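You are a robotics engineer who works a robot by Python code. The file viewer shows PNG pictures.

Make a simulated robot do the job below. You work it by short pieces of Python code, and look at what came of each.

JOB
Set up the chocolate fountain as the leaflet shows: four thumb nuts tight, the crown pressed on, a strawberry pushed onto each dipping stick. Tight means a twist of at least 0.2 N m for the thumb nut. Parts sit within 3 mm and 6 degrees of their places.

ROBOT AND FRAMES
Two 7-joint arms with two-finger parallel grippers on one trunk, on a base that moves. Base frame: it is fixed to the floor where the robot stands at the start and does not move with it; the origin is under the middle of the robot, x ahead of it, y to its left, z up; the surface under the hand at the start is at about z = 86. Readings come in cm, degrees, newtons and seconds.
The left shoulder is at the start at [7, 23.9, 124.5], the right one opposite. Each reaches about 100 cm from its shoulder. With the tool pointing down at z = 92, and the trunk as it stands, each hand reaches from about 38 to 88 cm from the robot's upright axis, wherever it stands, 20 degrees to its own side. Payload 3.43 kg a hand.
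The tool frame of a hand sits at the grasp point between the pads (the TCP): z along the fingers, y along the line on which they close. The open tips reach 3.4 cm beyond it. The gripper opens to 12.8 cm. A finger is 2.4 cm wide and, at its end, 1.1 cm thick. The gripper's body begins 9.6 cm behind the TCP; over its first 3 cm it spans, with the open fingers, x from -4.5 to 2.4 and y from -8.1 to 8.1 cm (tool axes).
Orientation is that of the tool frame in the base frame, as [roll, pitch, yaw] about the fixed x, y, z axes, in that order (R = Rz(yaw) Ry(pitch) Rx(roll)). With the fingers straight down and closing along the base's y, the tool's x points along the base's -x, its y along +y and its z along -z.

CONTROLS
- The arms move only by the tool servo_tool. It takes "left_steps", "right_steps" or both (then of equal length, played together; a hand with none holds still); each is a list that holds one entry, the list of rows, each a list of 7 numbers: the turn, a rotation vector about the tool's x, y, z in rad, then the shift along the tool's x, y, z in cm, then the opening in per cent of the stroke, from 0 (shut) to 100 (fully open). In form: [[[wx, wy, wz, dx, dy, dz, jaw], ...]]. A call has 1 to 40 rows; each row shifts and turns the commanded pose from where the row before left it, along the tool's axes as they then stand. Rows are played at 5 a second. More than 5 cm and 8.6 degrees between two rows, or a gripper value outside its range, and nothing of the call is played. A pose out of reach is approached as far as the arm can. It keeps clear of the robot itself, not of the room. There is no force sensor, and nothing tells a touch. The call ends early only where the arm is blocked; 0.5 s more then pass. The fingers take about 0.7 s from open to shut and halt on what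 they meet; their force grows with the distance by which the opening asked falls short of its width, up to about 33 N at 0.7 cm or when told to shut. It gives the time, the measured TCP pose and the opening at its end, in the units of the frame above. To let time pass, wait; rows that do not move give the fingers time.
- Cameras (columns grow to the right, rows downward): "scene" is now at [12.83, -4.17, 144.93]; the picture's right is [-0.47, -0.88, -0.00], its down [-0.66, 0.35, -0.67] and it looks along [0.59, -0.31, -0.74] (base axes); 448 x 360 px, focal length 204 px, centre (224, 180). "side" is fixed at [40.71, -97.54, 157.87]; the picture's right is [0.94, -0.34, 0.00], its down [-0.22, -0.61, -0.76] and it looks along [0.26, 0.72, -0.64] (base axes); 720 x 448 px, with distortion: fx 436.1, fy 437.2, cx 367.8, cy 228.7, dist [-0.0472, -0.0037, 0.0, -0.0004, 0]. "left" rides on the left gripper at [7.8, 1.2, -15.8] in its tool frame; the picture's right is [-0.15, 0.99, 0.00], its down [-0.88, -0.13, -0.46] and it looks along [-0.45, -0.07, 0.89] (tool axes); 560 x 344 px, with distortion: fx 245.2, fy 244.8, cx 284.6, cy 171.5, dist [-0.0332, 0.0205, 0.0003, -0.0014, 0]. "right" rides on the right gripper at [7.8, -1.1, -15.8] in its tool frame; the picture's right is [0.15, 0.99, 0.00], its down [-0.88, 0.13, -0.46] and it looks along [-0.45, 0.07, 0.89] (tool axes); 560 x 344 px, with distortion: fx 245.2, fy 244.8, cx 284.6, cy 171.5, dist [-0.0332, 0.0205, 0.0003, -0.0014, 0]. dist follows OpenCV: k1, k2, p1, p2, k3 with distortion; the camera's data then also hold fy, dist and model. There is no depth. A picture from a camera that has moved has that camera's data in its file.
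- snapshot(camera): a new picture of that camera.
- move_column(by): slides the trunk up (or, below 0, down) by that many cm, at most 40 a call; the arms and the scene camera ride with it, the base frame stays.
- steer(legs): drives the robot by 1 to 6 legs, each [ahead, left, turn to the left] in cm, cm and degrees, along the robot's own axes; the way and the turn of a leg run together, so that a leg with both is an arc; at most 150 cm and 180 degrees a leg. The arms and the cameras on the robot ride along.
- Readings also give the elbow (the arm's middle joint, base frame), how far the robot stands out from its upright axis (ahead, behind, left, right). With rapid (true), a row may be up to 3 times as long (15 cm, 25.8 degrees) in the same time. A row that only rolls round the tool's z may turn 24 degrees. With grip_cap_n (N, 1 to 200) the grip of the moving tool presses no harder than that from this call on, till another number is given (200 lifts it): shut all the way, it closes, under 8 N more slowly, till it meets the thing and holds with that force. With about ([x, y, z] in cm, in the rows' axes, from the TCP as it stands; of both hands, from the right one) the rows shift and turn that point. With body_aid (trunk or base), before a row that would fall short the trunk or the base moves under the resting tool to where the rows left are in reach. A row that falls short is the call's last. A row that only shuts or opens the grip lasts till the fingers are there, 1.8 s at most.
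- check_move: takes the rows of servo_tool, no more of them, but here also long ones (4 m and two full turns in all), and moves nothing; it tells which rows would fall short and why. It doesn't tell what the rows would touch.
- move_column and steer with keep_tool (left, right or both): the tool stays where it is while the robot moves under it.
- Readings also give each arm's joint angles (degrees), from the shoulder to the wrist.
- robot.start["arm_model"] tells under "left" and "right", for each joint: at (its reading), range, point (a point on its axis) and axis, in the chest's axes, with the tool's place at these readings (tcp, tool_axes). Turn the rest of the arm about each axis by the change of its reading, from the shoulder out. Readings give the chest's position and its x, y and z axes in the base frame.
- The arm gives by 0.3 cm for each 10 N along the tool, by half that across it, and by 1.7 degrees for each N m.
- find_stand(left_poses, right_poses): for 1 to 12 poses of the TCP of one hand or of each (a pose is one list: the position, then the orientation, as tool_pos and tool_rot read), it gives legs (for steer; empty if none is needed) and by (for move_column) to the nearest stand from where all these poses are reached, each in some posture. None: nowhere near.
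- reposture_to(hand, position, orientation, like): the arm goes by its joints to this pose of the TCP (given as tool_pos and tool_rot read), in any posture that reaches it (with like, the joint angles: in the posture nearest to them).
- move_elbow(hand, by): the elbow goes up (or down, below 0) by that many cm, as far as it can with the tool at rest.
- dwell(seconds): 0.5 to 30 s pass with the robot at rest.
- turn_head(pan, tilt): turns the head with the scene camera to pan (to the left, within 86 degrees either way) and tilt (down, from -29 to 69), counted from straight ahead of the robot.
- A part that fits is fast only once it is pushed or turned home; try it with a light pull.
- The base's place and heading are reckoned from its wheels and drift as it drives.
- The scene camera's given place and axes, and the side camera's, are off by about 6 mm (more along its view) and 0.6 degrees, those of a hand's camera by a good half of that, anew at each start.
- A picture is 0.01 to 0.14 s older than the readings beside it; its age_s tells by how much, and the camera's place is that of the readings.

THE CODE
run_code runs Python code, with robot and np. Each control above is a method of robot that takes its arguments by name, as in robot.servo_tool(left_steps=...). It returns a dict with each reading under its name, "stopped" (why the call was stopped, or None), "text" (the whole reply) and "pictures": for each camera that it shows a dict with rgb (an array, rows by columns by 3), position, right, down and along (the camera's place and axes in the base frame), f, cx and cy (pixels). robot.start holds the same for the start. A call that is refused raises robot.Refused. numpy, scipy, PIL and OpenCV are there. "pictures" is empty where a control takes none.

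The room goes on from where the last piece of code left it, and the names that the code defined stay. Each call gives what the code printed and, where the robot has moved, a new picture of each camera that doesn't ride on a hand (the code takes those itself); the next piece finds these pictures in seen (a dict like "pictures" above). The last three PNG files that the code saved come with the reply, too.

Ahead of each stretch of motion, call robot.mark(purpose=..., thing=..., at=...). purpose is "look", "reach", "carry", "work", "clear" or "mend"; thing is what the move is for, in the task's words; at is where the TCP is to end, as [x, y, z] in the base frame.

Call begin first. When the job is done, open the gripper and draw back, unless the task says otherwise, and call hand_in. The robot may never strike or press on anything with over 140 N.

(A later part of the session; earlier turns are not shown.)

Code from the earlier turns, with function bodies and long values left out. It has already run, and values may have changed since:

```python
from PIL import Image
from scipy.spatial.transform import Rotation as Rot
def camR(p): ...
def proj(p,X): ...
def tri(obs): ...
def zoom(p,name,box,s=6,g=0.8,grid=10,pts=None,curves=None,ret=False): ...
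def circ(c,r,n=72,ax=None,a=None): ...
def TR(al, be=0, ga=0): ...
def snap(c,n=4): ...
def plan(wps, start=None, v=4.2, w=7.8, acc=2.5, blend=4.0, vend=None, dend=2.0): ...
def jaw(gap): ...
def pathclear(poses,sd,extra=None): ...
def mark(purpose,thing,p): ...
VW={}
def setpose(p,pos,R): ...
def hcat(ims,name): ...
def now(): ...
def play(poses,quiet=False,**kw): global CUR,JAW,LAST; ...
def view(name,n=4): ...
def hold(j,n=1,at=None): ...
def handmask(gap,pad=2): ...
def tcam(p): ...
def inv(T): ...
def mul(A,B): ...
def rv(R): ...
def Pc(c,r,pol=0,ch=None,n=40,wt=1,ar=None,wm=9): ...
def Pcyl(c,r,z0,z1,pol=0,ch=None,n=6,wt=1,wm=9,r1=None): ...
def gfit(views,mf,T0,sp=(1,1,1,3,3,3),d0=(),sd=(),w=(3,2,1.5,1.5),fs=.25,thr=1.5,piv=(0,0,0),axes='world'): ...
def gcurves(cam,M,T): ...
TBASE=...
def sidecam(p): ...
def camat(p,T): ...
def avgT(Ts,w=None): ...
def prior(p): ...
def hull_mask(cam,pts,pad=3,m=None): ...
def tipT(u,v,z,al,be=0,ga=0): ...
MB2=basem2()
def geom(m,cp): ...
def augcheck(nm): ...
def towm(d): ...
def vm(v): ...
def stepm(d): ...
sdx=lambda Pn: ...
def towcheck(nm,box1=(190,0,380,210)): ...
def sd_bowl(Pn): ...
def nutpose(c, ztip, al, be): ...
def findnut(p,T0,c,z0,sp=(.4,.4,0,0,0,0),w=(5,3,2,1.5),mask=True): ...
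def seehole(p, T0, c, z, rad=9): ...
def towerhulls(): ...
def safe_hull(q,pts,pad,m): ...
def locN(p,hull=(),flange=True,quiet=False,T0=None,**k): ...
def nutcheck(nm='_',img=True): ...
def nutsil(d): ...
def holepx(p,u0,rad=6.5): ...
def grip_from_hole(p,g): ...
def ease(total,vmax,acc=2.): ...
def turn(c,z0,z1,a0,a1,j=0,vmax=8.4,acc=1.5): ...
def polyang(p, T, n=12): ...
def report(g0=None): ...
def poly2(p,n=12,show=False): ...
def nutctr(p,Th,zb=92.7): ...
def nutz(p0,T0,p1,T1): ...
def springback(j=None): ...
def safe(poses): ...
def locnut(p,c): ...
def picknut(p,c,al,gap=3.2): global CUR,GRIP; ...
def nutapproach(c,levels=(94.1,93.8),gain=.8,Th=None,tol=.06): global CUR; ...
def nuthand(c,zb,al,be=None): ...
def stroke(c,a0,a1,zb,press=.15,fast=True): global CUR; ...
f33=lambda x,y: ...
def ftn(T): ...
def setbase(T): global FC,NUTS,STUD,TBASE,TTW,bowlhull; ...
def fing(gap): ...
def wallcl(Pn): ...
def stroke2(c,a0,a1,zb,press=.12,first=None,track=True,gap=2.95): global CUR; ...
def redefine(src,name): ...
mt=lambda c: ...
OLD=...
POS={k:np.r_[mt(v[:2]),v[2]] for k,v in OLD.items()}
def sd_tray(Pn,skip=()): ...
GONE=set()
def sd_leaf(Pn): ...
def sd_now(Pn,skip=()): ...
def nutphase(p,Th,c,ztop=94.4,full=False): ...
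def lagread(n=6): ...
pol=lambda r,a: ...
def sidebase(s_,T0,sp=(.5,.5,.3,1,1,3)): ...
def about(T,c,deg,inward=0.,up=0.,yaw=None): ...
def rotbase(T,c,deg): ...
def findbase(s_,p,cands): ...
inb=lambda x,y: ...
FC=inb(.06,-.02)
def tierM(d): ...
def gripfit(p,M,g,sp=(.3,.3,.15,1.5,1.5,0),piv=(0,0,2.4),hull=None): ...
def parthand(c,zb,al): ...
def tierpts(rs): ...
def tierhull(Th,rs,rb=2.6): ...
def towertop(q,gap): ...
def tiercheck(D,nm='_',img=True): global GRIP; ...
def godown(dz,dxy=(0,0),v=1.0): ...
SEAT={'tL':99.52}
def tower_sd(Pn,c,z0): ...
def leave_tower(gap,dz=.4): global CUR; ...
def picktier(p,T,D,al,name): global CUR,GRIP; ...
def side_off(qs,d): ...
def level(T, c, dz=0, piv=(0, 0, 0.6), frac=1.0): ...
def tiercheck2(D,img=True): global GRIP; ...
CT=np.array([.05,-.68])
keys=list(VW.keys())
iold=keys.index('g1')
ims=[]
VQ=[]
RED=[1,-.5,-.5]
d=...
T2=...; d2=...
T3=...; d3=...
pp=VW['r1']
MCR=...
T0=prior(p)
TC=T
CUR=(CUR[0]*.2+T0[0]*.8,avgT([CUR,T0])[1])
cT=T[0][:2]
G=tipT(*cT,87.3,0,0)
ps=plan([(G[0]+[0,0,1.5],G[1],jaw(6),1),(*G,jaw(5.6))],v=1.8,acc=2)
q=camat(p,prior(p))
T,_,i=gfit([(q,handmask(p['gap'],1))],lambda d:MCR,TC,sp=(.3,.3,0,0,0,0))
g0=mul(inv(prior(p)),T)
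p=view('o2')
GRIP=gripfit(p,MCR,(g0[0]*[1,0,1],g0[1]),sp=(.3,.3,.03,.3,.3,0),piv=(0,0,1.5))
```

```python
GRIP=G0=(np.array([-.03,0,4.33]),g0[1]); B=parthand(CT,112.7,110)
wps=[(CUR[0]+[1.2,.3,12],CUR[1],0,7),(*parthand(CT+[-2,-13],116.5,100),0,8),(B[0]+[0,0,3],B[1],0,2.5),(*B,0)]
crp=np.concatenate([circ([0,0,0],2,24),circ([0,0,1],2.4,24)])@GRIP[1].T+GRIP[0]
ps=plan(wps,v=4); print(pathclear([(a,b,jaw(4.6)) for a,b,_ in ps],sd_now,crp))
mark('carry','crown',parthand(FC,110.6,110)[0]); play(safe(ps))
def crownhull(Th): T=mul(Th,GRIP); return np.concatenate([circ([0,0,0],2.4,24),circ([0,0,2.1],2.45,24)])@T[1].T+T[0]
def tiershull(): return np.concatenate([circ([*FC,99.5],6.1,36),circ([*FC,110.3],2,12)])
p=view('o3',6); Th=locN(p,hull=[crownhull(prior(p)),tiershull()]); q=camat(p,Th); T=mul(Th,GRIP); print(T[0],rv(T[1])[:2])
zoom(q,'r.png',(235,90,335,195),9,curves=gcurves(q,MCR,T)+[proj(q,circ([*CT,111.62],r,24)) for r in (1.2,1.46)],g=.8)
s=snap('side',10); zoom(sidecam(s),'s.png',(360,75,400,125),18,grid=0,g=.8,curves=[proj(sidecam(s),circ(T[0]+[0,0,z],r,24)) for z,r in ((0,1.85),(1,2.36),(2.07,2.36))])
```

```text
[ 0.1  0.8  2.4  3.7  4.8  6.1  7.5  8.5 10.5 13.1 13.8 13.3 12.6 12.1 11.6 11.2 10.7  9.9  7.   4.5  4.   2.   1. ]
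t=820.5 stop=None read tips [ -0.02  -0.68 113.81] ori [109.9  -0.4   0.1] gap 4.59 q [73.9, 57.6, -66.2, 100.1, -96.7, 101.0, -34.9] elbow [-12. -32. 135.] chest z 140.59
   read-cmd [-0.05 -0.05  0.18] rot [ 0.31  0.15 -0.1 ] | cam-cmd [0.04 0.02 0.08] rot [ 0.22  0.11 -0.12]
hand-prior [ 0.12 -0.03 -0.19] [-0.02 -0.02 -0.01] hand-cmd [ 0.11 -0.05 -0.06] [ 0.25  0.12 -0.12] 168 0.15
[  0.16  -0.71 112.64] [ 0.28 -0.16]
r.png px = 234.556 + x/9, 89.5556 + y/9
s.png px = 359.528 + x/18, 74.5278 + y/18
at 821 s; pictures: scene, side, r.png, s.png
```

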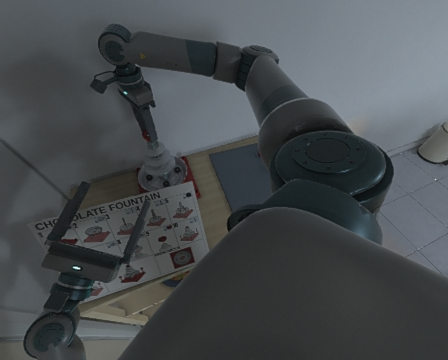

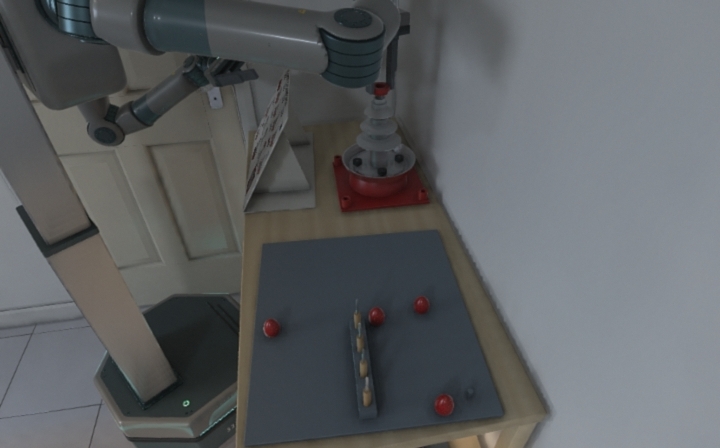

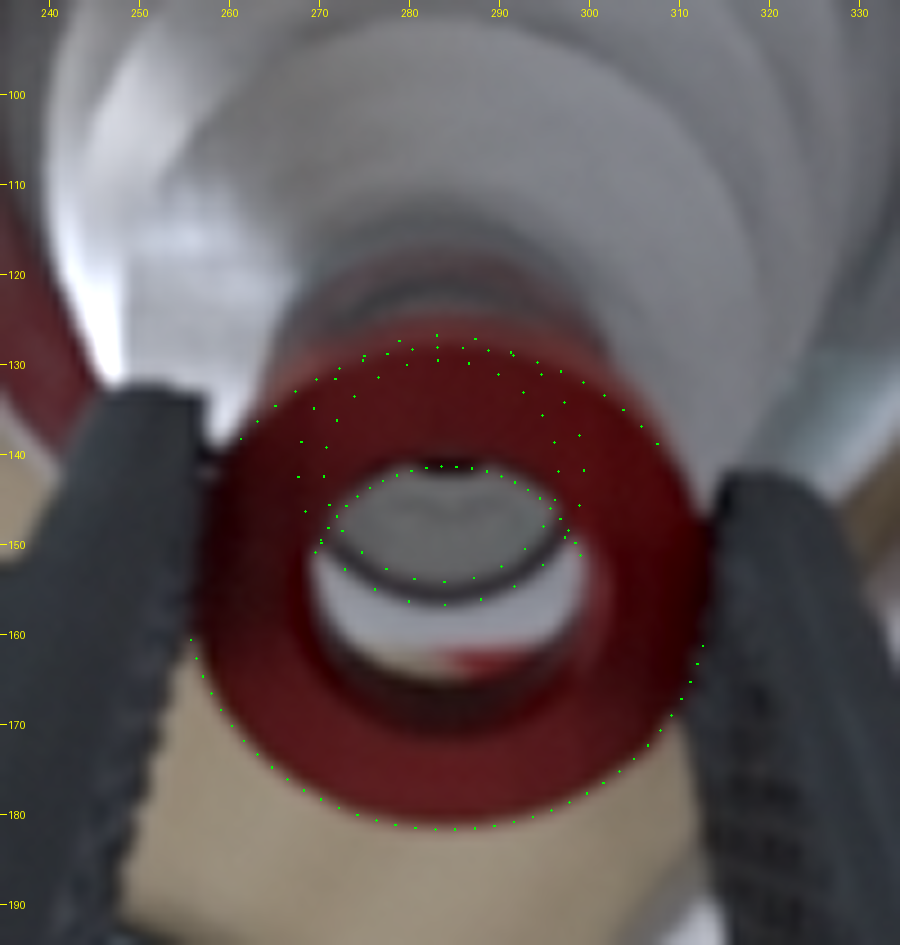

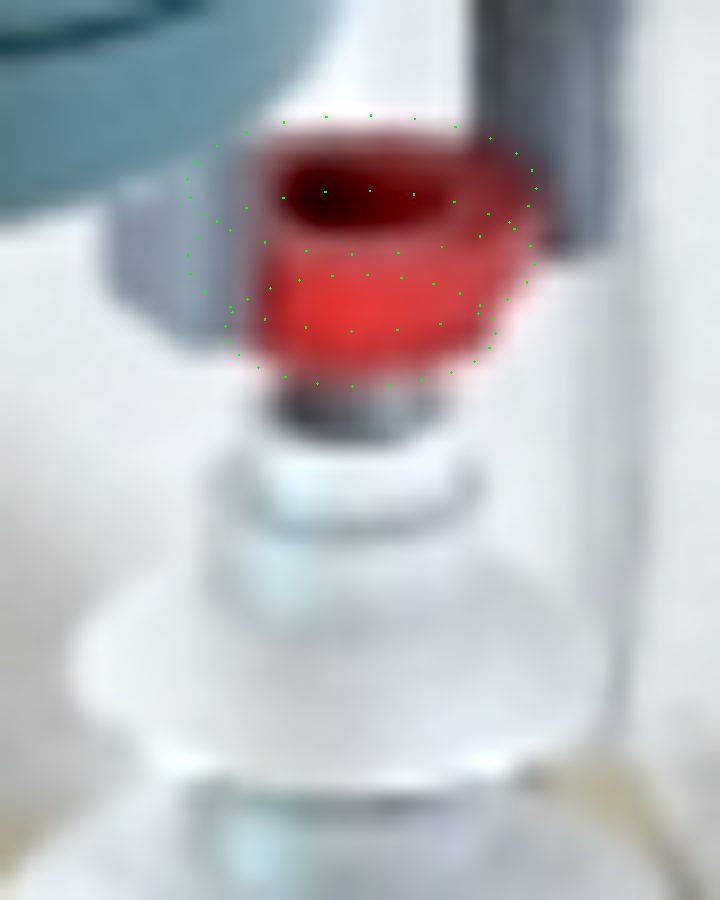

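```python
def crowncheck(img=True):
    p=view('_',6); Th=locN(p,hull=[crownhull(prior(p)),tiershull()]); q=camat(p,Th)
    g=gripfit(p,MCR[:2],G0,sp=(.1,.05,.1,.3,2,0),piv=(0,0,1.5)); T=mul(Th,G0); print('crown by grip',T[0],rv(T[1])[:2],'gap',p['gap'])
    if img: zoom(q,'r.png',(240,105,330,195),9,curves=gcurves(q,MCR,T)+[proj(q,circ([*CT,111.62],r,24)) for r in (1.2,1.46)],g=.8)
    return Th,T
CT=np.array([.04,-.67])
godown(111.9-T[0][2],CT-T[0][:2],v=.35); Th,T=crowncheck(False)
e=np.r_[.9*(CT-T[0][:2]),0]
play([(CUR[0]+e*t+[0,0,z],CUR[1],0) for t,z in ((.9,-.1),(1,-.3),(1,-.5),(1,-.65))],quiet=True); Th,T=crowncheck()
```

```text
hand-prior [ 0.07 -0.01 -0.12] [-0.01 -0.02 -0.06] hand-cmd [ 0.13 -0.12  0.01] [ 0.26  0.16 -0.12] 172 0.13
in tool [ 0.01 -0.01  4.35] tilt [ 0.01  0.08 -0.  ] 48 39 0.13 [0.036, 0.009, 0.075, 0.278, 0.685, 0.0]
crown by grip [  0.05  -0.74 111.98] [ 0.33 -0.14] gap 4.59
hand-prior [ 0.07 -0.06 -0.06] [-0.04 -0.   -0.13] hand-cmd [ 0.07 -0.03  0.06] [ 0.2   0.14 -0.17] 172 0.15
in tool [0.01 0.   4.37] tilt [ 0.01  0.26 -0.  ] 46 45 0.13 [0.035, 0.008, 0.072, 0.278, 0.667, 0.0]
crown by grip [ -0.02  -0.6  111.37] [ 0.27 -0.1 ] gap 4.59
r.png px = 239.556 + x/9, 104.556 + y/9
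at 823 s; pictures: scene, side, r.png
```

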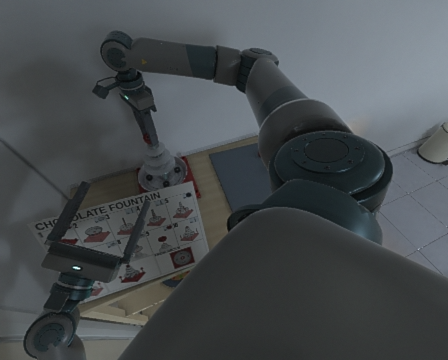

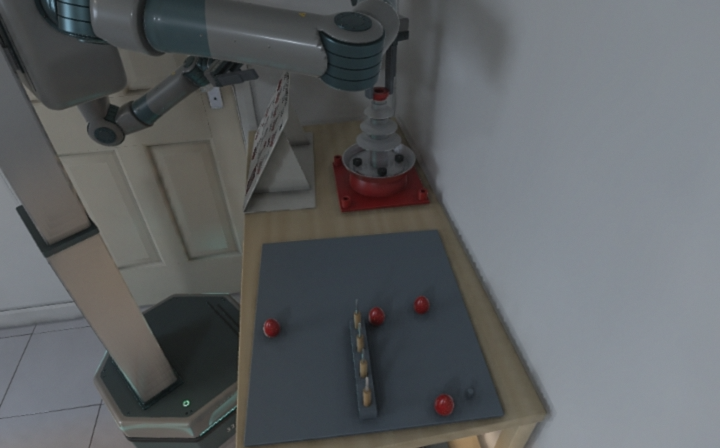

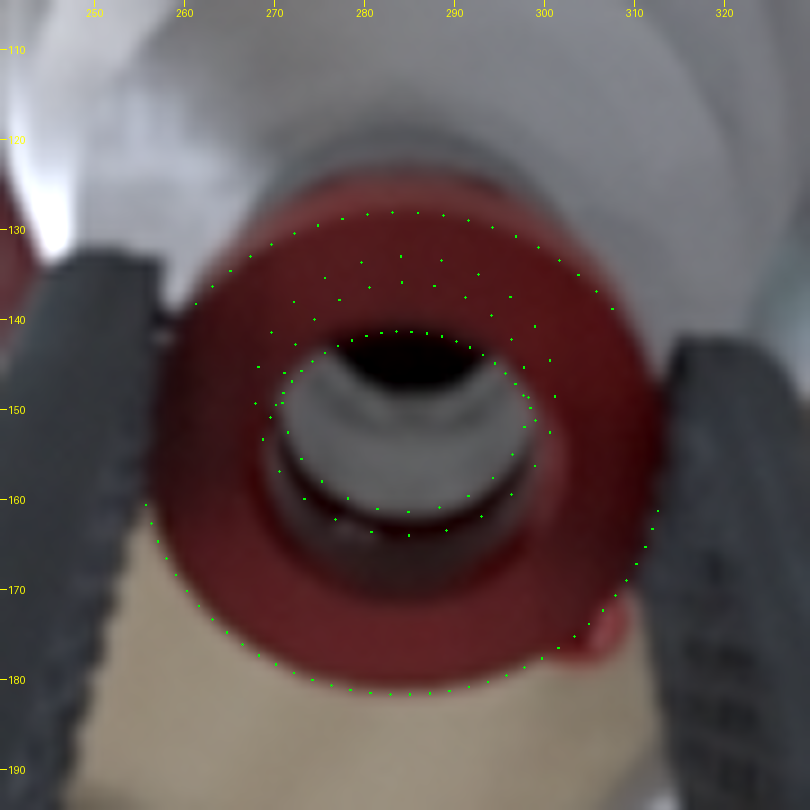

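```python
mark('work','crown',CUR[0]-[0,0,.8])
godown(-.55,[.03,-.04],v=.3); Th,T=crowncheck(False)
godown(-.45,v=.25); Th,T=crowncheck()
```

```text
hand-prior [ 0.1  -0.05 -0.2 ] [-0.03 -0.01 -0.07] hand-cmd [0.07 0.01 0.04] [ 0.26  0.15 -0.17] 172 0.14
in tool [-0.03  0.01  4.41] tilt [-0.11 -0.58  0.  ] 46 44 0.14 [0.035, 0.008, 0.074, 0.282, 0.682, 0.0]
crown by grip [  0.01  -0.59 110.8 ] [ 0.32 -0.15] gap 4.59
hand-prior [ 0.05 -0.01 -0.17] [-0.05  0.02 -0.04] hand-cmd [ 0.04 -0.04  0.34] [ 0.3  -0.06 -0.09] 171 0.13
in tool [-0.01 -0.    4.4 ] tilt [ 0.   -0.25 -0.  ] 46 41 0.13 [0.034, 0.007, 0.07, 0.28, 0.701, 0.0]
crown by grip [ -0.    -0.64 110.65] [ 0.15 -0.33] gap 4.59
r.png px = 239.556 + x/9, 104.556 + y/9
at 825 s; pictures: scene, side, r.png
```

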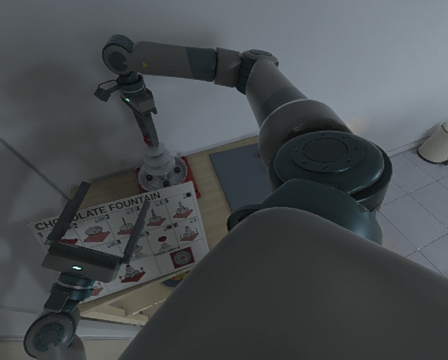

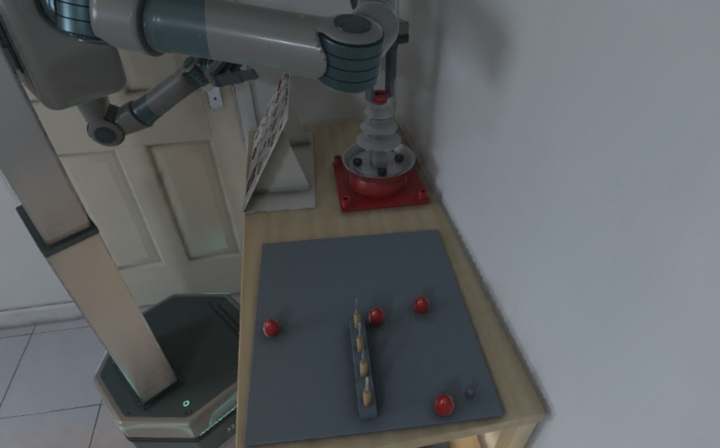

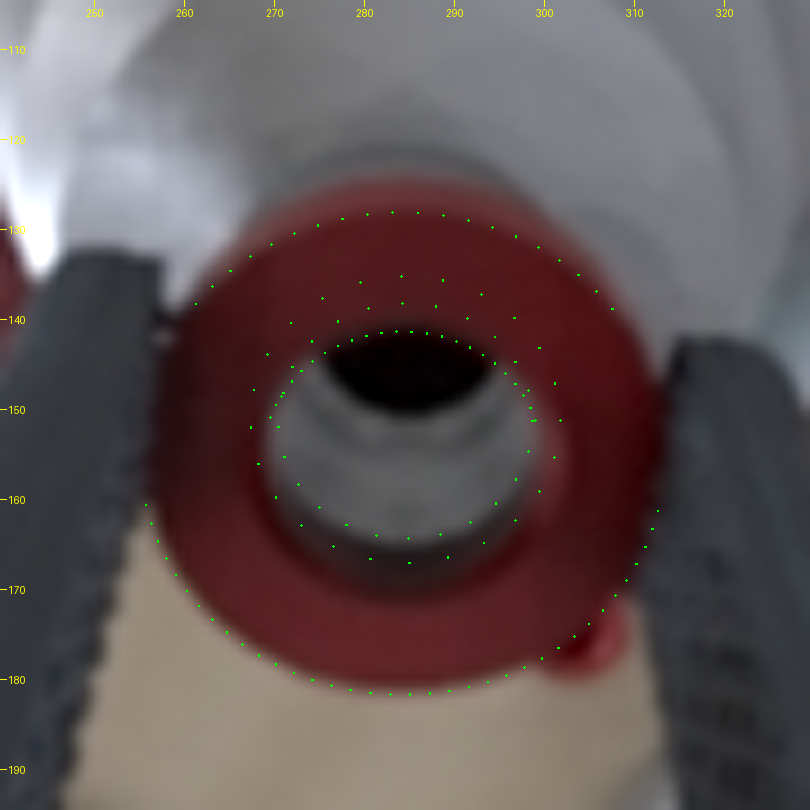

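```python
godown(-.48,v=.2); Th,T=crowncheck()
```

```text
hand-prior [ 0.1  -0.08 -0.13] [-0.04 -0.03 -0.07] hand-cmd [ 0.07 -0.07  0.81] [ 0.48 -0.08  0.03] 173 0.14
in tool [-0.01 -0.01  4.37] tilt [ 0.   -0.41  0.  ] 45 44 0.13 [0.034, 0.008, 0.071, 0.281, 0.693, 0.0]
crown by grip [  0.03  -0.65 110.64] [ 0.25 -0.52] gap 4.59
r.png px = 239.556 + x/9, 104.556 + y/9
at 826 s; pictures: scene, side, r.png
```

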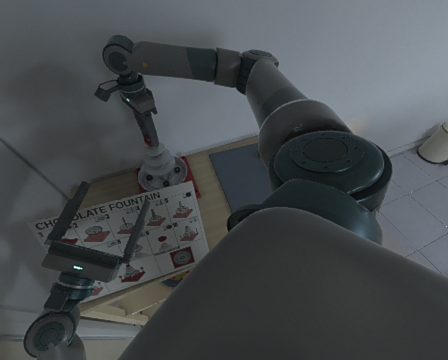

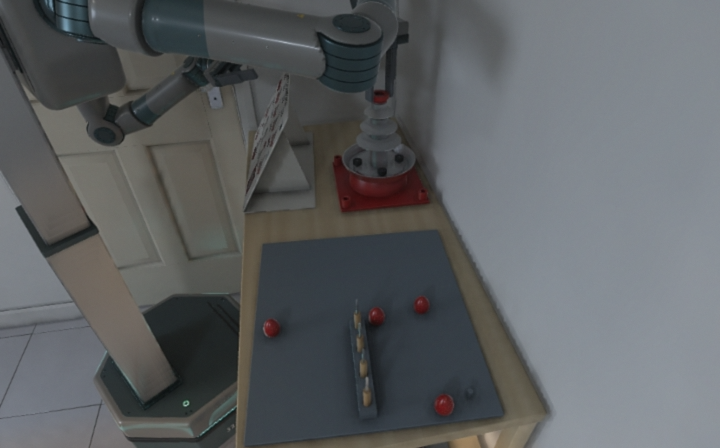

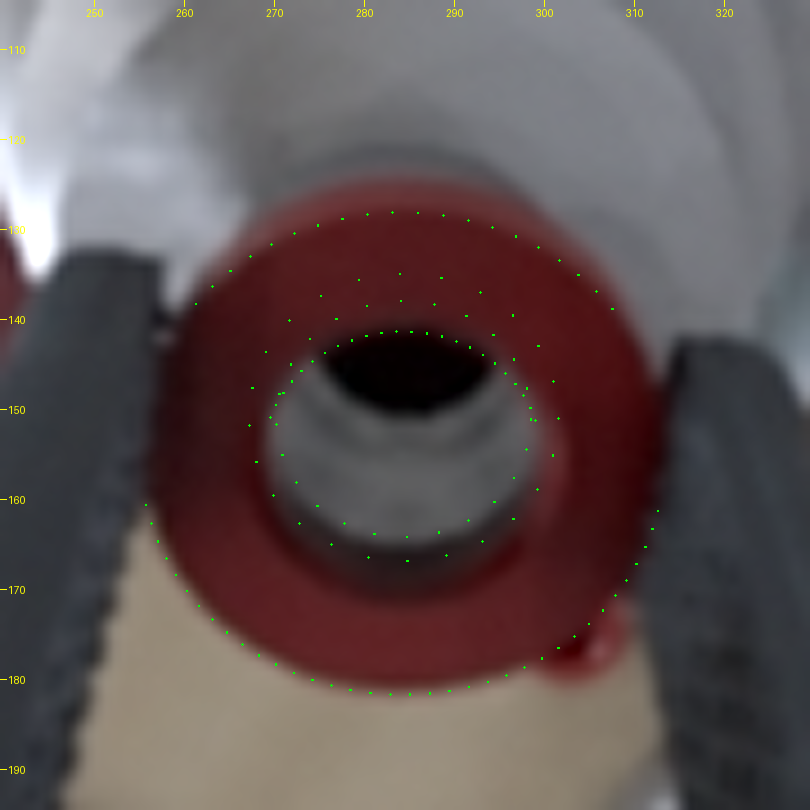

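```python
godown(.78+.2,v=.35); Th,T=crowncheck()
```

```text
hand-prior [ 0.09 -0.02 -0.13] [-0.01 -0.01 -0.05] hand-cmd [ 0.06 -0.01 -0.25] [ 0.33  0.17 -0.04] 174 0.15
in tool [-0.04  0.02  4.35] tilt [-0.06 -0.04 -0.  ] 46 45 0.12 [0.035, 0.007, 0.071, 0.276, 0.675, 0.0]
crown by grip [  0.01  -0.6  110.56] [ 0.39 -0.21] gap 4.58
r.png px = 239.556 + x/9, 104.556 + y/9
at 827 s; pictures: scene, side, r.png
```

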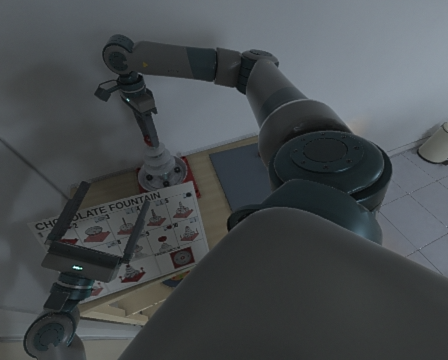

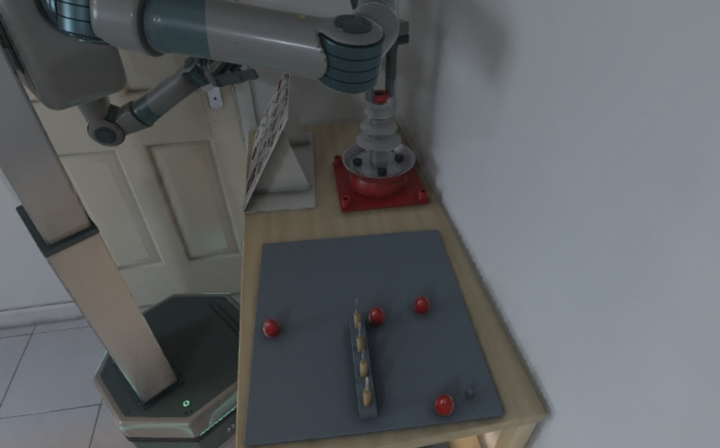

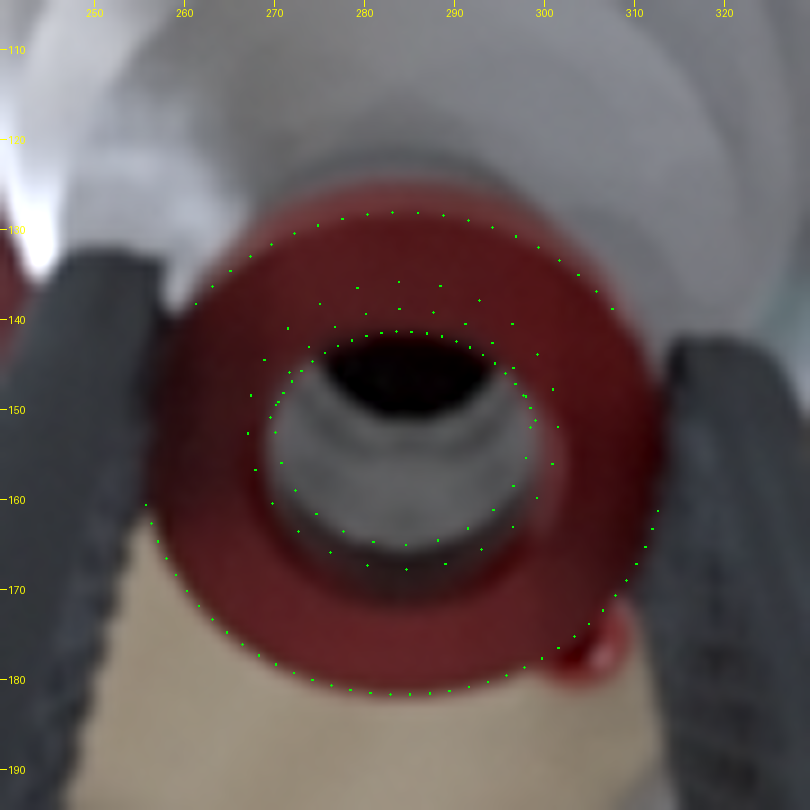

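```python
dn=(CUR[0]+[0,0,-.26],CUR[1]); mark('clear','crown',dn[0]); play([(*dn,0),(*dn,jaw(5.7))],quiet=True)
p=view('o4',6); Th=locN(p,hull=[crownhull(Th),tiershull()]); CUR=avgT([CUR,Th],[.3,.7]); q=camat(p,Th)
Tc,_,i=gfit([(q,handmask(p['gap'],1))],lambda d:MCR[:2],(np.r_[CT,110.6],np.eye(3)),sp=(.2,.2,.03,1,1,0),piv=(0,0,1.5)); print('crown rests',Tc[0],rv(Tc[1]),i)
SEAT['cr']=110.6; BS=12
def stickhand(c,ztip,al,be=None):
    # the pad, 1.3 above the tips, lies on the stick's axis
    R=TR(al,BS if be is None else be); return np.array([c[0],c[1],ztip+1.3*-R[2,2]])-2.1*R[:,2],R
SOCK={k:inb(10.32*a,10.32*b) for k,(a,b) in dict(FL=(1,1),FR=(1,-1),NL=(-1,1),NR=(-1,-1)).items()}; print(SOCK)
for k,als in (('FL',(170,175,180,185,190)),('FR',(160,170,180,190)),('NL',(70,86,100)),('NR',(70,86,100))):
    print(k,[(al,[float(pathclear([(*stickhand(SOCK[k],z,al),jaw(2.6))],sd_now)[0]) for z in (90.6,94.5,99)]) for al in als])
xb=-CUR[1][:,0]*[1,1,0]; c1=POS['k1'][:2]+[-.12,.16]
wps=[(CUR[0]+2.5*xb+[0,0,2.6],CUR[1],jaw(5.7),2),(*tipT(-1,-13,114,105,2),jaw(5),6),(*stickhand(c1+[.3,3],103.5,87),jaw(3.6),4),(*stickhand(c1,97.3,86),jaw(3.4))]
ps=plan(wps); print(pathclear(ps,sd_now))
mark('reach','dipping stick',stickhand(c1,90.8,86)[0]); play(safe(ps))
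p=view('p1',6); q=camat(p,prior(p))
zoom(q,'r.png',(235,80,335,200),9,curves=[proj(q,circ([*c1,z],r,16)) for z,r in ((89.5,.65),(93.3,.62),(96.5,.1))],g=.7)
s=snap('side',10); zoom(sidecam(s),'s.png',(335,75,425,200),8,grid=0,g=.8)
```

```text
hand-prior [-0.01 -0.04 -0.18] [-0.02  0.03 -0.1 ] hand-cmd [ 0.02 -0.07  0.03] [ 0.16 -0.17 -0.01] 167 0.13
crown rests [  0.05  -0.57 110.59] [ 0.73 -0.29  0.  ] {'n': 49, 'inl': 43, 'med': 0.1, 'sd': [0.01, 0.013, 0.028, 0.392, 0.57, 0.0]}
{'FL': array([10.6 ,  9.33]), 'FR': array([  9.86, -11.29]), 'NL': array([-10.02,  10.07]), 'NR': array([-10.76, -10.55])}
FL [(170, [1.3, 2.1, 2.1]), (175, [1.3, 2.3, 2.3]), (180, [1.6, 2.5, 2.5]), (185, [1.7, 2.3, 2.3]), (190, [0.7, 2.1, 2.1])]
FR [(160, [1.6, 2.5, 2.5]), (170, [1.7, 2.7, 2.8]), (180, [1.4, 2.5, 3.2]), (190, [1.3, 2.4, 2.8])]
NL [(70, [2.0, 2.3, 4.1]), (86, [2.4, 2.3, 3.8]), (100, [2.3, 2.6, 2.8])]
NR [(70, [1.7, 3.0, 4.2]), (86, [1.6, 2.7, 3.9]), (100, [1.4, 2.5, 3.6])]
[ 0.3  1.3  2.8  6.   9.5 11.  12.4 13.8 15.2 16.6 16.7 13.3 10.2  7.4  4.2  2.1  1.5]
t=832.9 stop=None read tips [-14.6  -50.77  97.62] ori [85.8 11.9  0.4] gap 3.41 q [55.1, 109.9, -97.5, 111.0, -104.4, 56.5, -42.5] elbow [-36. -57. 147.] chest z 140.55
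   read-cmd [-0.1   0.08  0.32] rot [ 0.13  0.38 -0.28] | cam-cmd [-0.2   0.16  0.39] rot [ 0.09  0.27 -0.24]
r.png px = 234.556 + x/9, 79.5556 + y/9
s.png px = 334.562 + x/8, 74.5625 + y/8
at 833 s; pictures: scene, side, r.png, s.png
```

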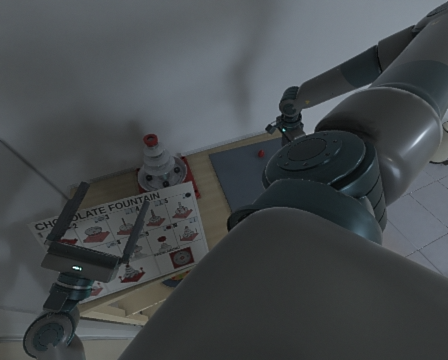

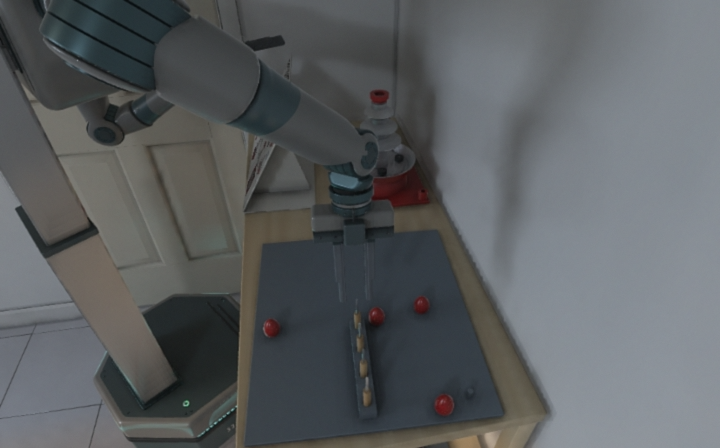

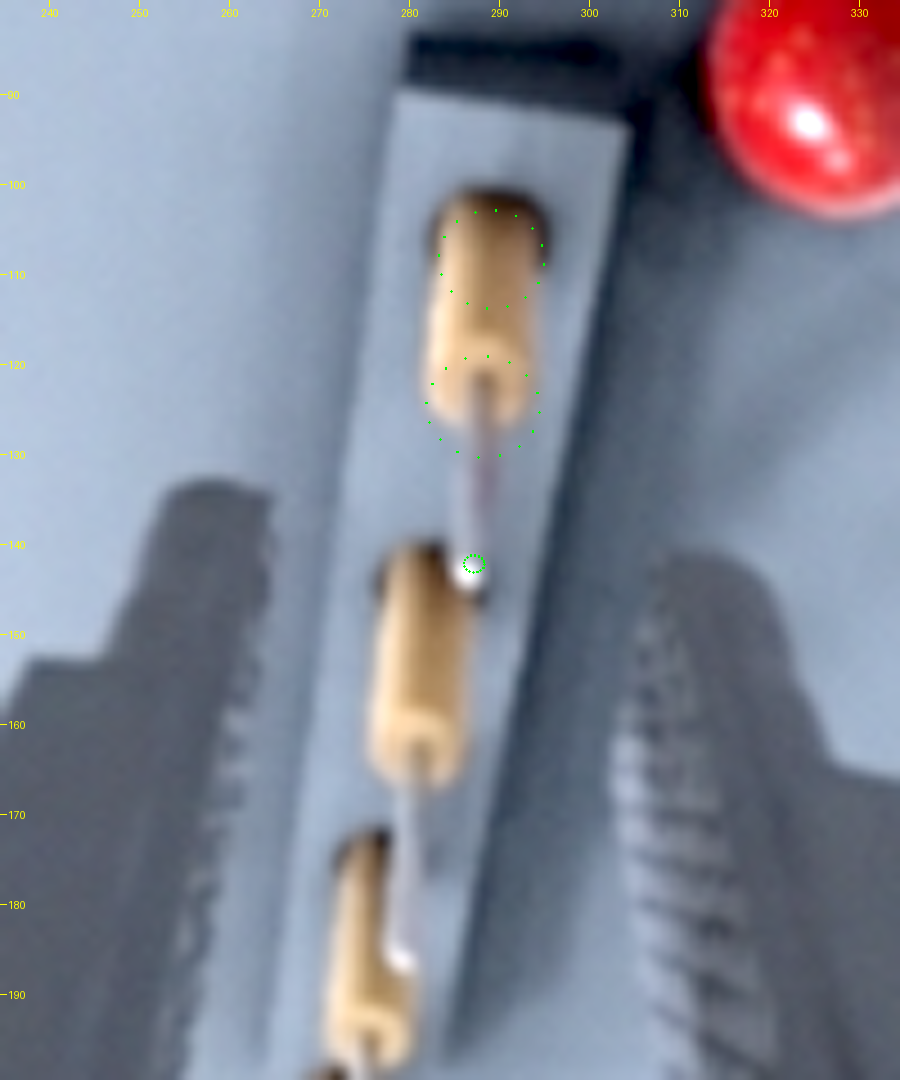

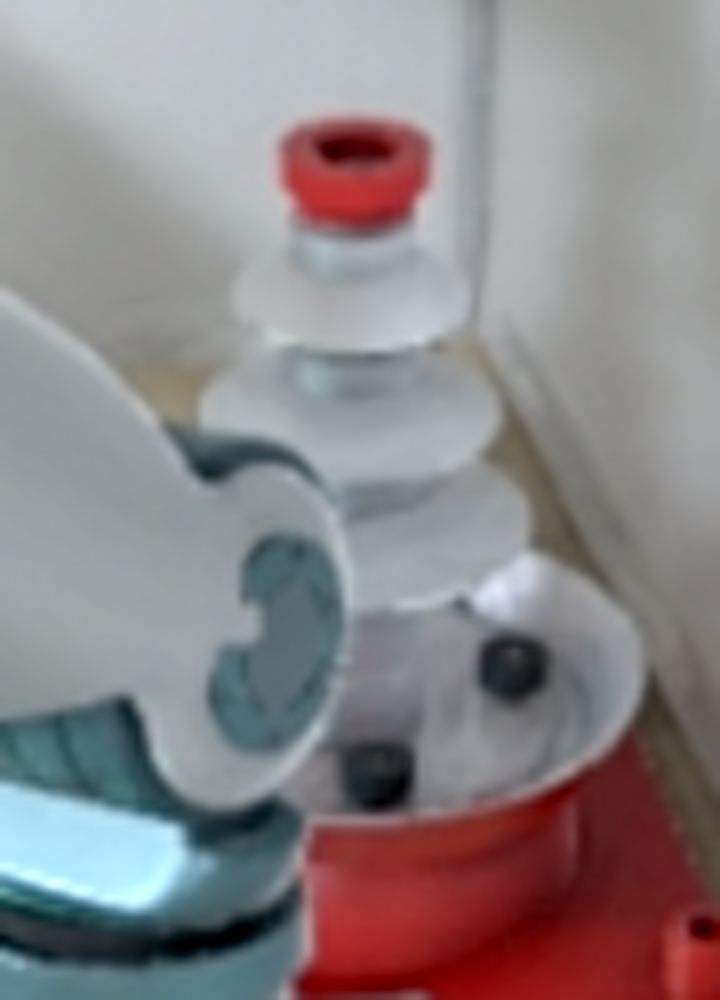

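```python
qs=sidecam(VW['side2']); qs=setpose(qs,qs['position']+[0,-.13,0],camR(qs))
WOOD=[1,0,-1]
def stickM(d):
    r,ht,hs,rs=d   # z=0 at mat height 86.5
    return [Pcyl((0,0),r,3.6,ht-.3,1,WOOD,8,1,wm=2),Pc((0,0,ht),r,1,WOOD,14,1,('far',70),wm=2.5),Pcyl((0,0),rs,ht+1.0,hs-.3,1,None,6,.6,wm=1.2)]
zoom(qs,'s.png',(345,292,385,362),14,g=.7,curves=[proj(qs,circ([*c,z],r,16)) for z,r in ((89.5,.65),(92.8,.6),(96.5,.1)) for c in (c1,POS['k2'][:2]+[-.12,.16])])
print(tri([(q,np.array([286.6,142.7])),(qs,np.array([356.3,299.6]))]))
print(tri([(q,np.array([288.1,121.4])),(qs,np.array([356.6,313.6]))]))
T,d,i=gfit([(q,handmask(p['gap'],1)),(qs,None)],stickM,(np.r_[c1+[0,.1],86.5],np.eye(3)),sp=(.3,.3,0,2,2,0),d0=(.6,6.3,10,.17),sd=(.1,.4,0,.05),piv=(0,0,4)); print(T[0]+T[1]@[0,0,4],rv(T[1]),d,i)
```

```text
s.png px = 344.536 + x/14, 291.536 + y/14
(array([-14.46, -50.73,  96.38]), [array([0.5, 0.1]), array([-0.2,  0. ])])
(array([-14.47, -50.7 ,  92.37]), [array([0.1, 0. ]), array([-0.1,  0. ])])
[-14.5  -50.79  90.5 ] [-0.55 -0.1   0.  ] [ 0.61  5.87 10.    0.19] {'n': 71, 'inl': 55, 'med': 0.21, 'sd': [0.008, 0.05, 0.0, 1.756, 0.315, 0.0, 0.007, 0.033, 0.0, 0.024]}
at 833 s; pictures: s.png
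```

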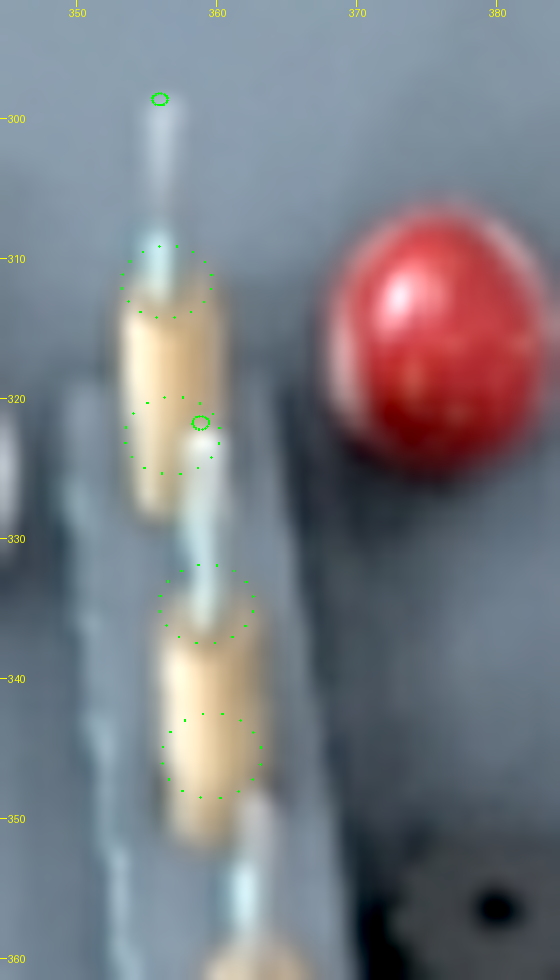

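```python
DSK=np.array([.6,5.88,9.9,.18])
def findstick(q,c,gap,sp=(.3,.3,0,.5,.5,0)):
    T,_,i=gfit([(q,handmask(gap,0))],lambda d:stickM(DSK),(np.r_[c,86.5],np.eye(3)),sp=sp,piv=(0,0,5),w=(3,2,1.5)); print('stick',T[0]+T[1]@[0,0,5],rv(T[1]),i['n'],i['inl'],i['med']); return T
def pickstick(p,c,name,al=86):
    global CUR,GRIP,G0
    T0=prior(p); CUR=(CUR[0]*.15+T0[0]*.85,avgT([CUR,T0])[1])
    G=stickhand(c,90.35,al); ps=plan([(G[0]+[0,0,3],G[1],jaw(3.0),1),(*G,jaw(2.5))],v=2,acc=2); print(pathclear(ps,lambda X:sd_now(X,(name,))))
    play(safe(ps)); p=view('_',6); q=camat(p,prior(p)); T=findstick(q,c,p['gap']); g0=mul(inv(prior(p)),T); print('handle in tool',g0[0]+g0[1]@[0,0,5])
    zoom(q,'s.png',(255,110,315,210),9,curves=gcurves(q,stickM(DSK),T),g=.7)
    play(hold(0,1),grip_cap_n=25); p=view('st_'+name,6); GONE.add(name); print('gap',p['gap'])
    y=(g0[0]+g0[1]@[0,0,5])[1]; GRIP=G0=(g0[0]-[0,y,0],g0[1])
    zoom(tcam(p),'r.png',(255,110,315,210),9,curves=gcurves(tcam(p),stickM(DSK),GRIP),g=.7)
pickstick(VW['p1'],np.array([-14.48,-50.73]),'k1')
```

```text
[4.  3.9 3.4 1.7 0.7 0.5]
t=834.8 stop=None read tips [-14.51 -50.93  90.2 ] ori [86.2 12.1  0. ] gap 2.45 q [51.8, 102.2, -104.7, 104.8, -109.1, 46.7, -37.1] elbow [-32. -56. 144.] chest z 140.55
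   read-cmd [-0.02  0.08 -0.16] rot [-0.1   0.01  0.2 ] | cam-cmd [-0.04  0.03 -0.25] rot [-0.1   0.14  0.06]
stick [-14.56 -50.85  91.5 ] [-0.08 -0.2   0.  ] 36 27 0.18
handle in tool [-0.18 -0.04  2.06]
s.png px = 254.556 + x/9, 109.556 + y/9
t=835.9 stop=None read tips [-14.5  -50.91  90.25] ori [86.1 12.3  0. ] gap 1.09 q [51.7, 102.2, -104.6, 105.0, -109.6, 46.9, -36.6] elbow [-32. -56. 144.] chest z 140.55
   read-cmd [-0.    0.11 -0.11] rot [-0.3   0.02  0.1 ] | cam-cmd [-0.06  0.08 -0.07] rot [-0.36 -0.07  0.25]
gap 1.09
r.png px = 254.556 + x/9, 109.556 + y/9
at 836 s; pictures: scene, side, s.png, r.png
```

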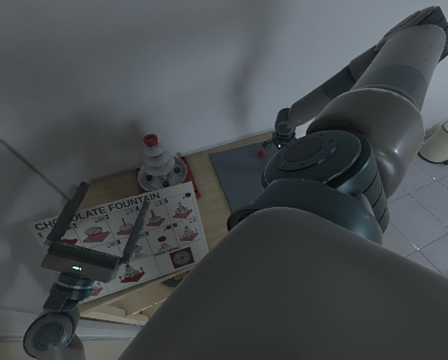

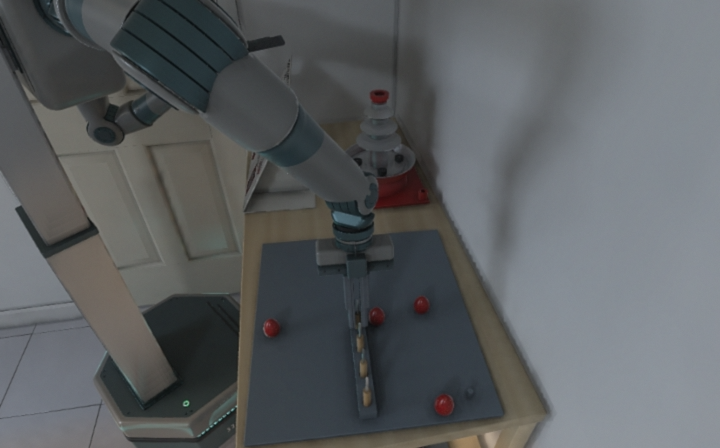

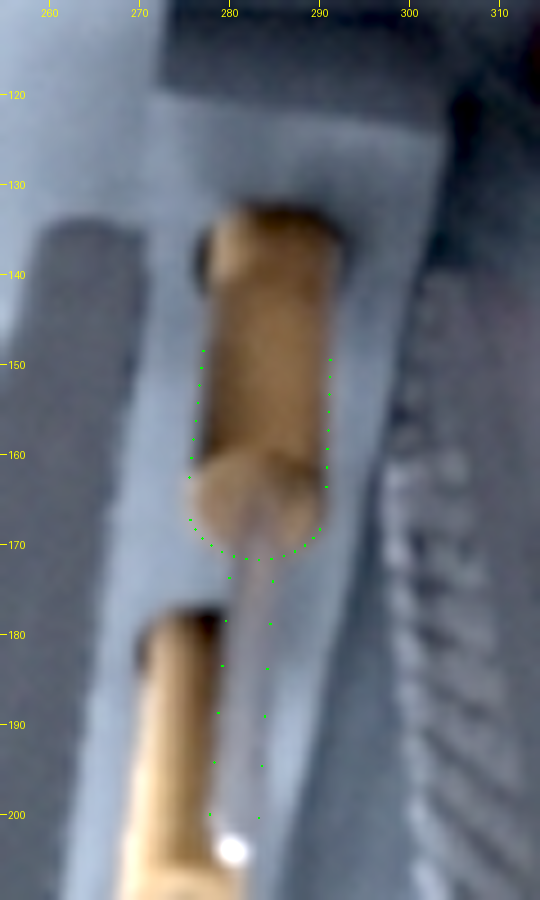

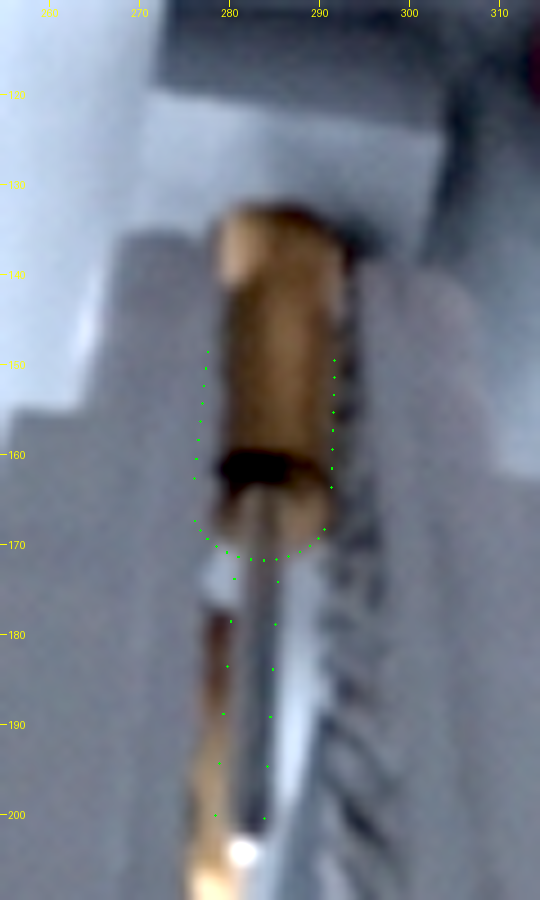

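```python
def stickpose(c,zb,al,g=None):
    # hand pose that puts the stick's z=0 point at (c,zb), stick upright
    g=g or GRIP; R=TR(al,BS); ax=(R@g[1])[:,2]; R=Rot.from_rotvec(np.cross(ax,[0,0,1.])).as_matrix()@R
    return np.r_[c,zb]-R@g[0],R
def stickpts(): return np.concatenate([circ([0,0,z],.6,8) for z in (0,2,4)])@GRIP[1].T+GRIP[0]
B=stickpose(SOCK['FR'],90.8,178)
wps=[(CUR[0]+[0,0,3.2],CUR[1],0,.5),(CUR[0]+[.5,2,8],CUR[1],0,4),(*stickpose(SOCK['FR']+[-2,-9],96.5,165),0,6),(B[0]+[0,0,2.5],B[1],0,2),(*B,0)]
ps=plan(wps,v=3.6,acc=3); print(pathclear([(a,b,jaw(1.1)) for a,b,_ in ps],sd_now,stickpts()))
mark('carry','dipping stick',stickpose(SOCK['FR'],86.6,178)[0]); play(safe(ps))
p=view('p2',6); s=snap('side',10)
def fhull(): return [tiershull(),np.concatenate([circ([*FC,110.5],2.1,16),circ([*FC,112.8],2.5,16)])]
Th=locN(p,hull=fhull()); q=camat(p,Th); T=mul(Th,GRIP); print(T[0],rv(T[1])[:2],SOCK['FR'])
zoom(q,'r.png',(245,85,325,215),8,curves=gcurves(q,stickM(DSK),T)+gcurves(q,MB2,TBASE)+[proj(q,circ(T[0]+[0,0,.2],.56,16))],g=.7)
zoom(sidecam(s),'s.png',(405,160,445,210),18,grid=10,g=.8,curves=gcurves(sidecam(s),MB2,TBASE)+[proj(sidecam(s),circ(T[0]+[0,0,.2],.56,16))])
```

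```text
[-1.4 -0.4  2.4  4.3  4.8  6.1  8.5 10.2 12.1 11.1  9.7  8.4  7.1  5.5  4.4  3.8  3.1  2.4  2.4]
t=840.2 stop=None read tips [ 10.07 -11.32  94.2 ] ori [178.   12.2   0.6] gap 1.09 q [62.8, 64.0, -81.7, 88.2, -113.6, 68.5, -114.1] elbow [-15. -37. 131.] chest z 140.6
   read-cmd [ 0.1   0.01 -0.25] rot [-0.33 -0.16 -0.13] | cam-cmd [ 0.2  -0.13 -0.14] rot [-0.29 -0.17  0.07]
hand-prior [-0.22 -0.1   0.1 ] [0.05 0.08 0.11] hand-cmd [-0.07 -0.16 -0.1 ] [-0.26 -0.08  0.08] 72 0.19
[  9.8  -11.48  90.71] [-0.26  0.14] [  9.86 -11.29]
r.png px = 244.562 + x/8, 84.5625 + y/8
s.png px = 404.528 + x/18, 159.528 + y/18
at 840 s; pictures: scene, side, r.png, s.png
```

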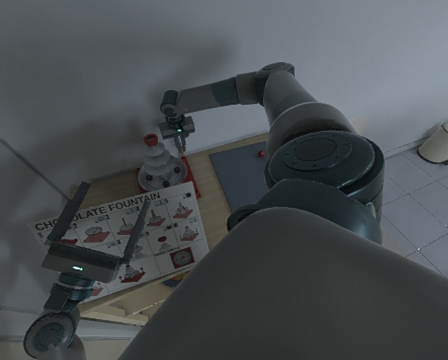

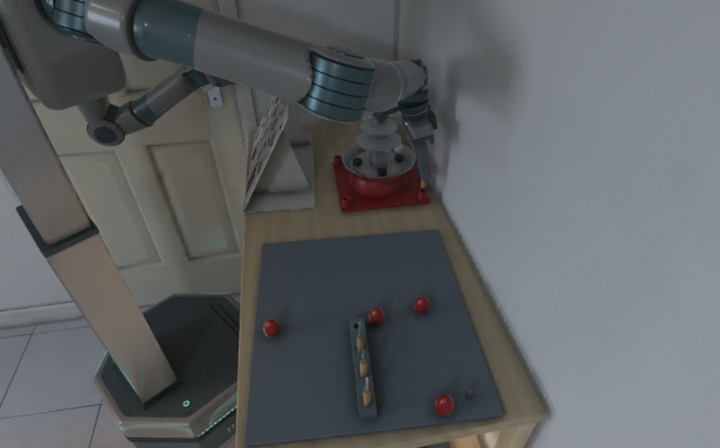

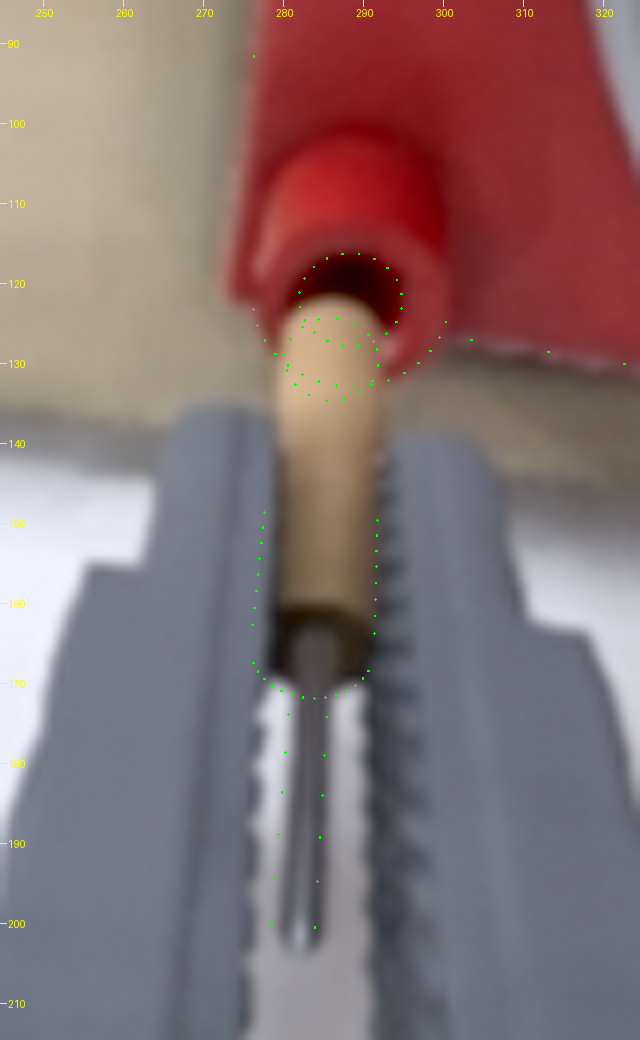

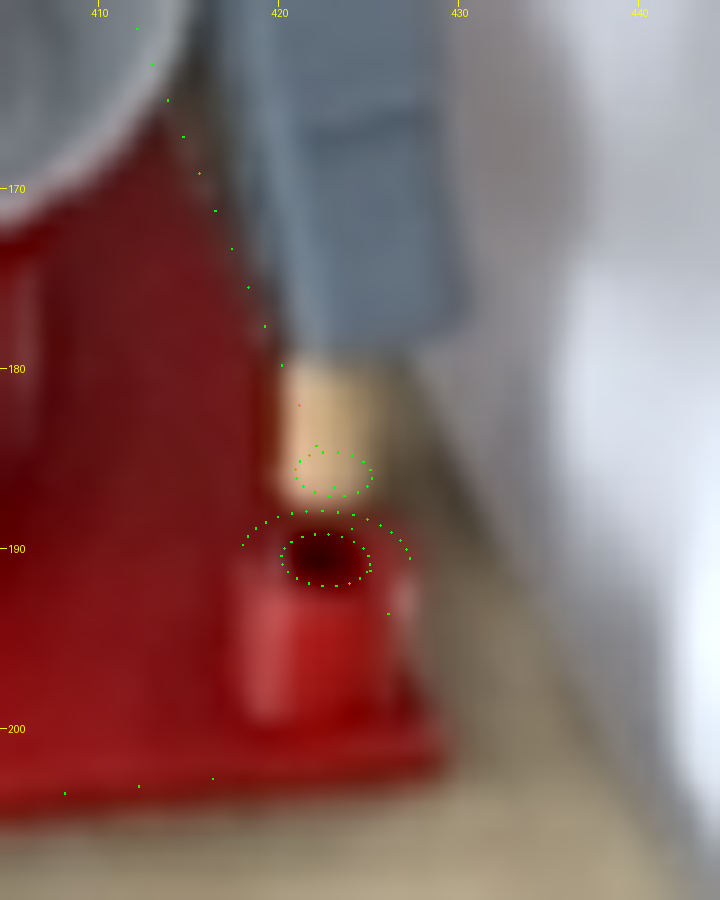

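```python
print([m for m in MB2 if m[0]=='c'][:2])
def stickmask(p):
    tc=tcam(p); X=np.concatenate([circ([0,0,z],.62,16) for z in (0,5.9)])@GRIP[1].T+GRIP[0]; return hull_mask(tc,X,1,handmask(p['gap'],1))
MSK=[Pc((0,0,89.23),.635,-1,[1,0,0],24,1,wm=2),Pc((0,0,89.23),1.25,0,None,30,.6,('far',100),wm=2),Pcyl((0,0),1.25,87,89,0,None,6,.5,wm=2)]
MFOOT=[Pc((0,0,0.02),.58,1,[0,1,0],18,1,('near',70),wm=3),Pcyl((0,0),.58,.2,1.8,1,[0,1,0],6,.7,wm=1.5)]
def footfit(p,g):
    T,_,i=gfit([(tcam(p),None)],lambda d:MFOOT,g,sp=(.3,.2,.001,0,0,0),w=(3,2,1.5)); print('foot in tool',T[0],i['n'],i['inl'],i['med']); return T
def sockfit(p,Th,key):
    q=camat(p,Th); T,_,i=gfit([(q,stickmask(p))],lambda d:MSK,(np.r_[SOCK[key],0],np.eye(3)),sp=(.1,.1,0,0,0,0),w=(2,1.5,1.5)); print('socket',T[0][:2],T[0][:2]-SOCK[key],i['n'],i['inl'],i['med']); return T[0][:2]
GRIP=footfit(p,G0); print(G0[0]); cs=sockfit(p,Th,'FR'); T=mul(Th,GRIP); print(T[0])
zoom(q,'r.png',(265,95,310,150),16,curves=gcurves(q,MFOOT,T)+gcurves(q,MSK,(np.r_[cs,0],np.eye(3))),g=.7)
```

```text
[('c', array([10.32, 10.32, 89.23]), np.float64(0.651898380127974), 20, None, {'pol': -1, 'ch': [1, 0, 0], 'wt': 0.7, 'wm': 2}), ('c', array([10.32, 10.32, 89.23]), np.float64(1.2487184410570344), 16, ('far', 80), {'pol': 1, 'ch': [1, 0, 0], 'wt': 0.5, 'wm': 2})]
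foot in tool [ 0.99 -0.    6.95] 29 26 0.1
[0.86 0.02 6.95]
socket [  9.84 -11.3 ] [-0.03 -0.  ] 40 37 0.16
[  9.68 -11.5   90.68]
r.png px = 264.531 + x/16, 94.5312 + y/16
at 840 s; pictures: r.png
```

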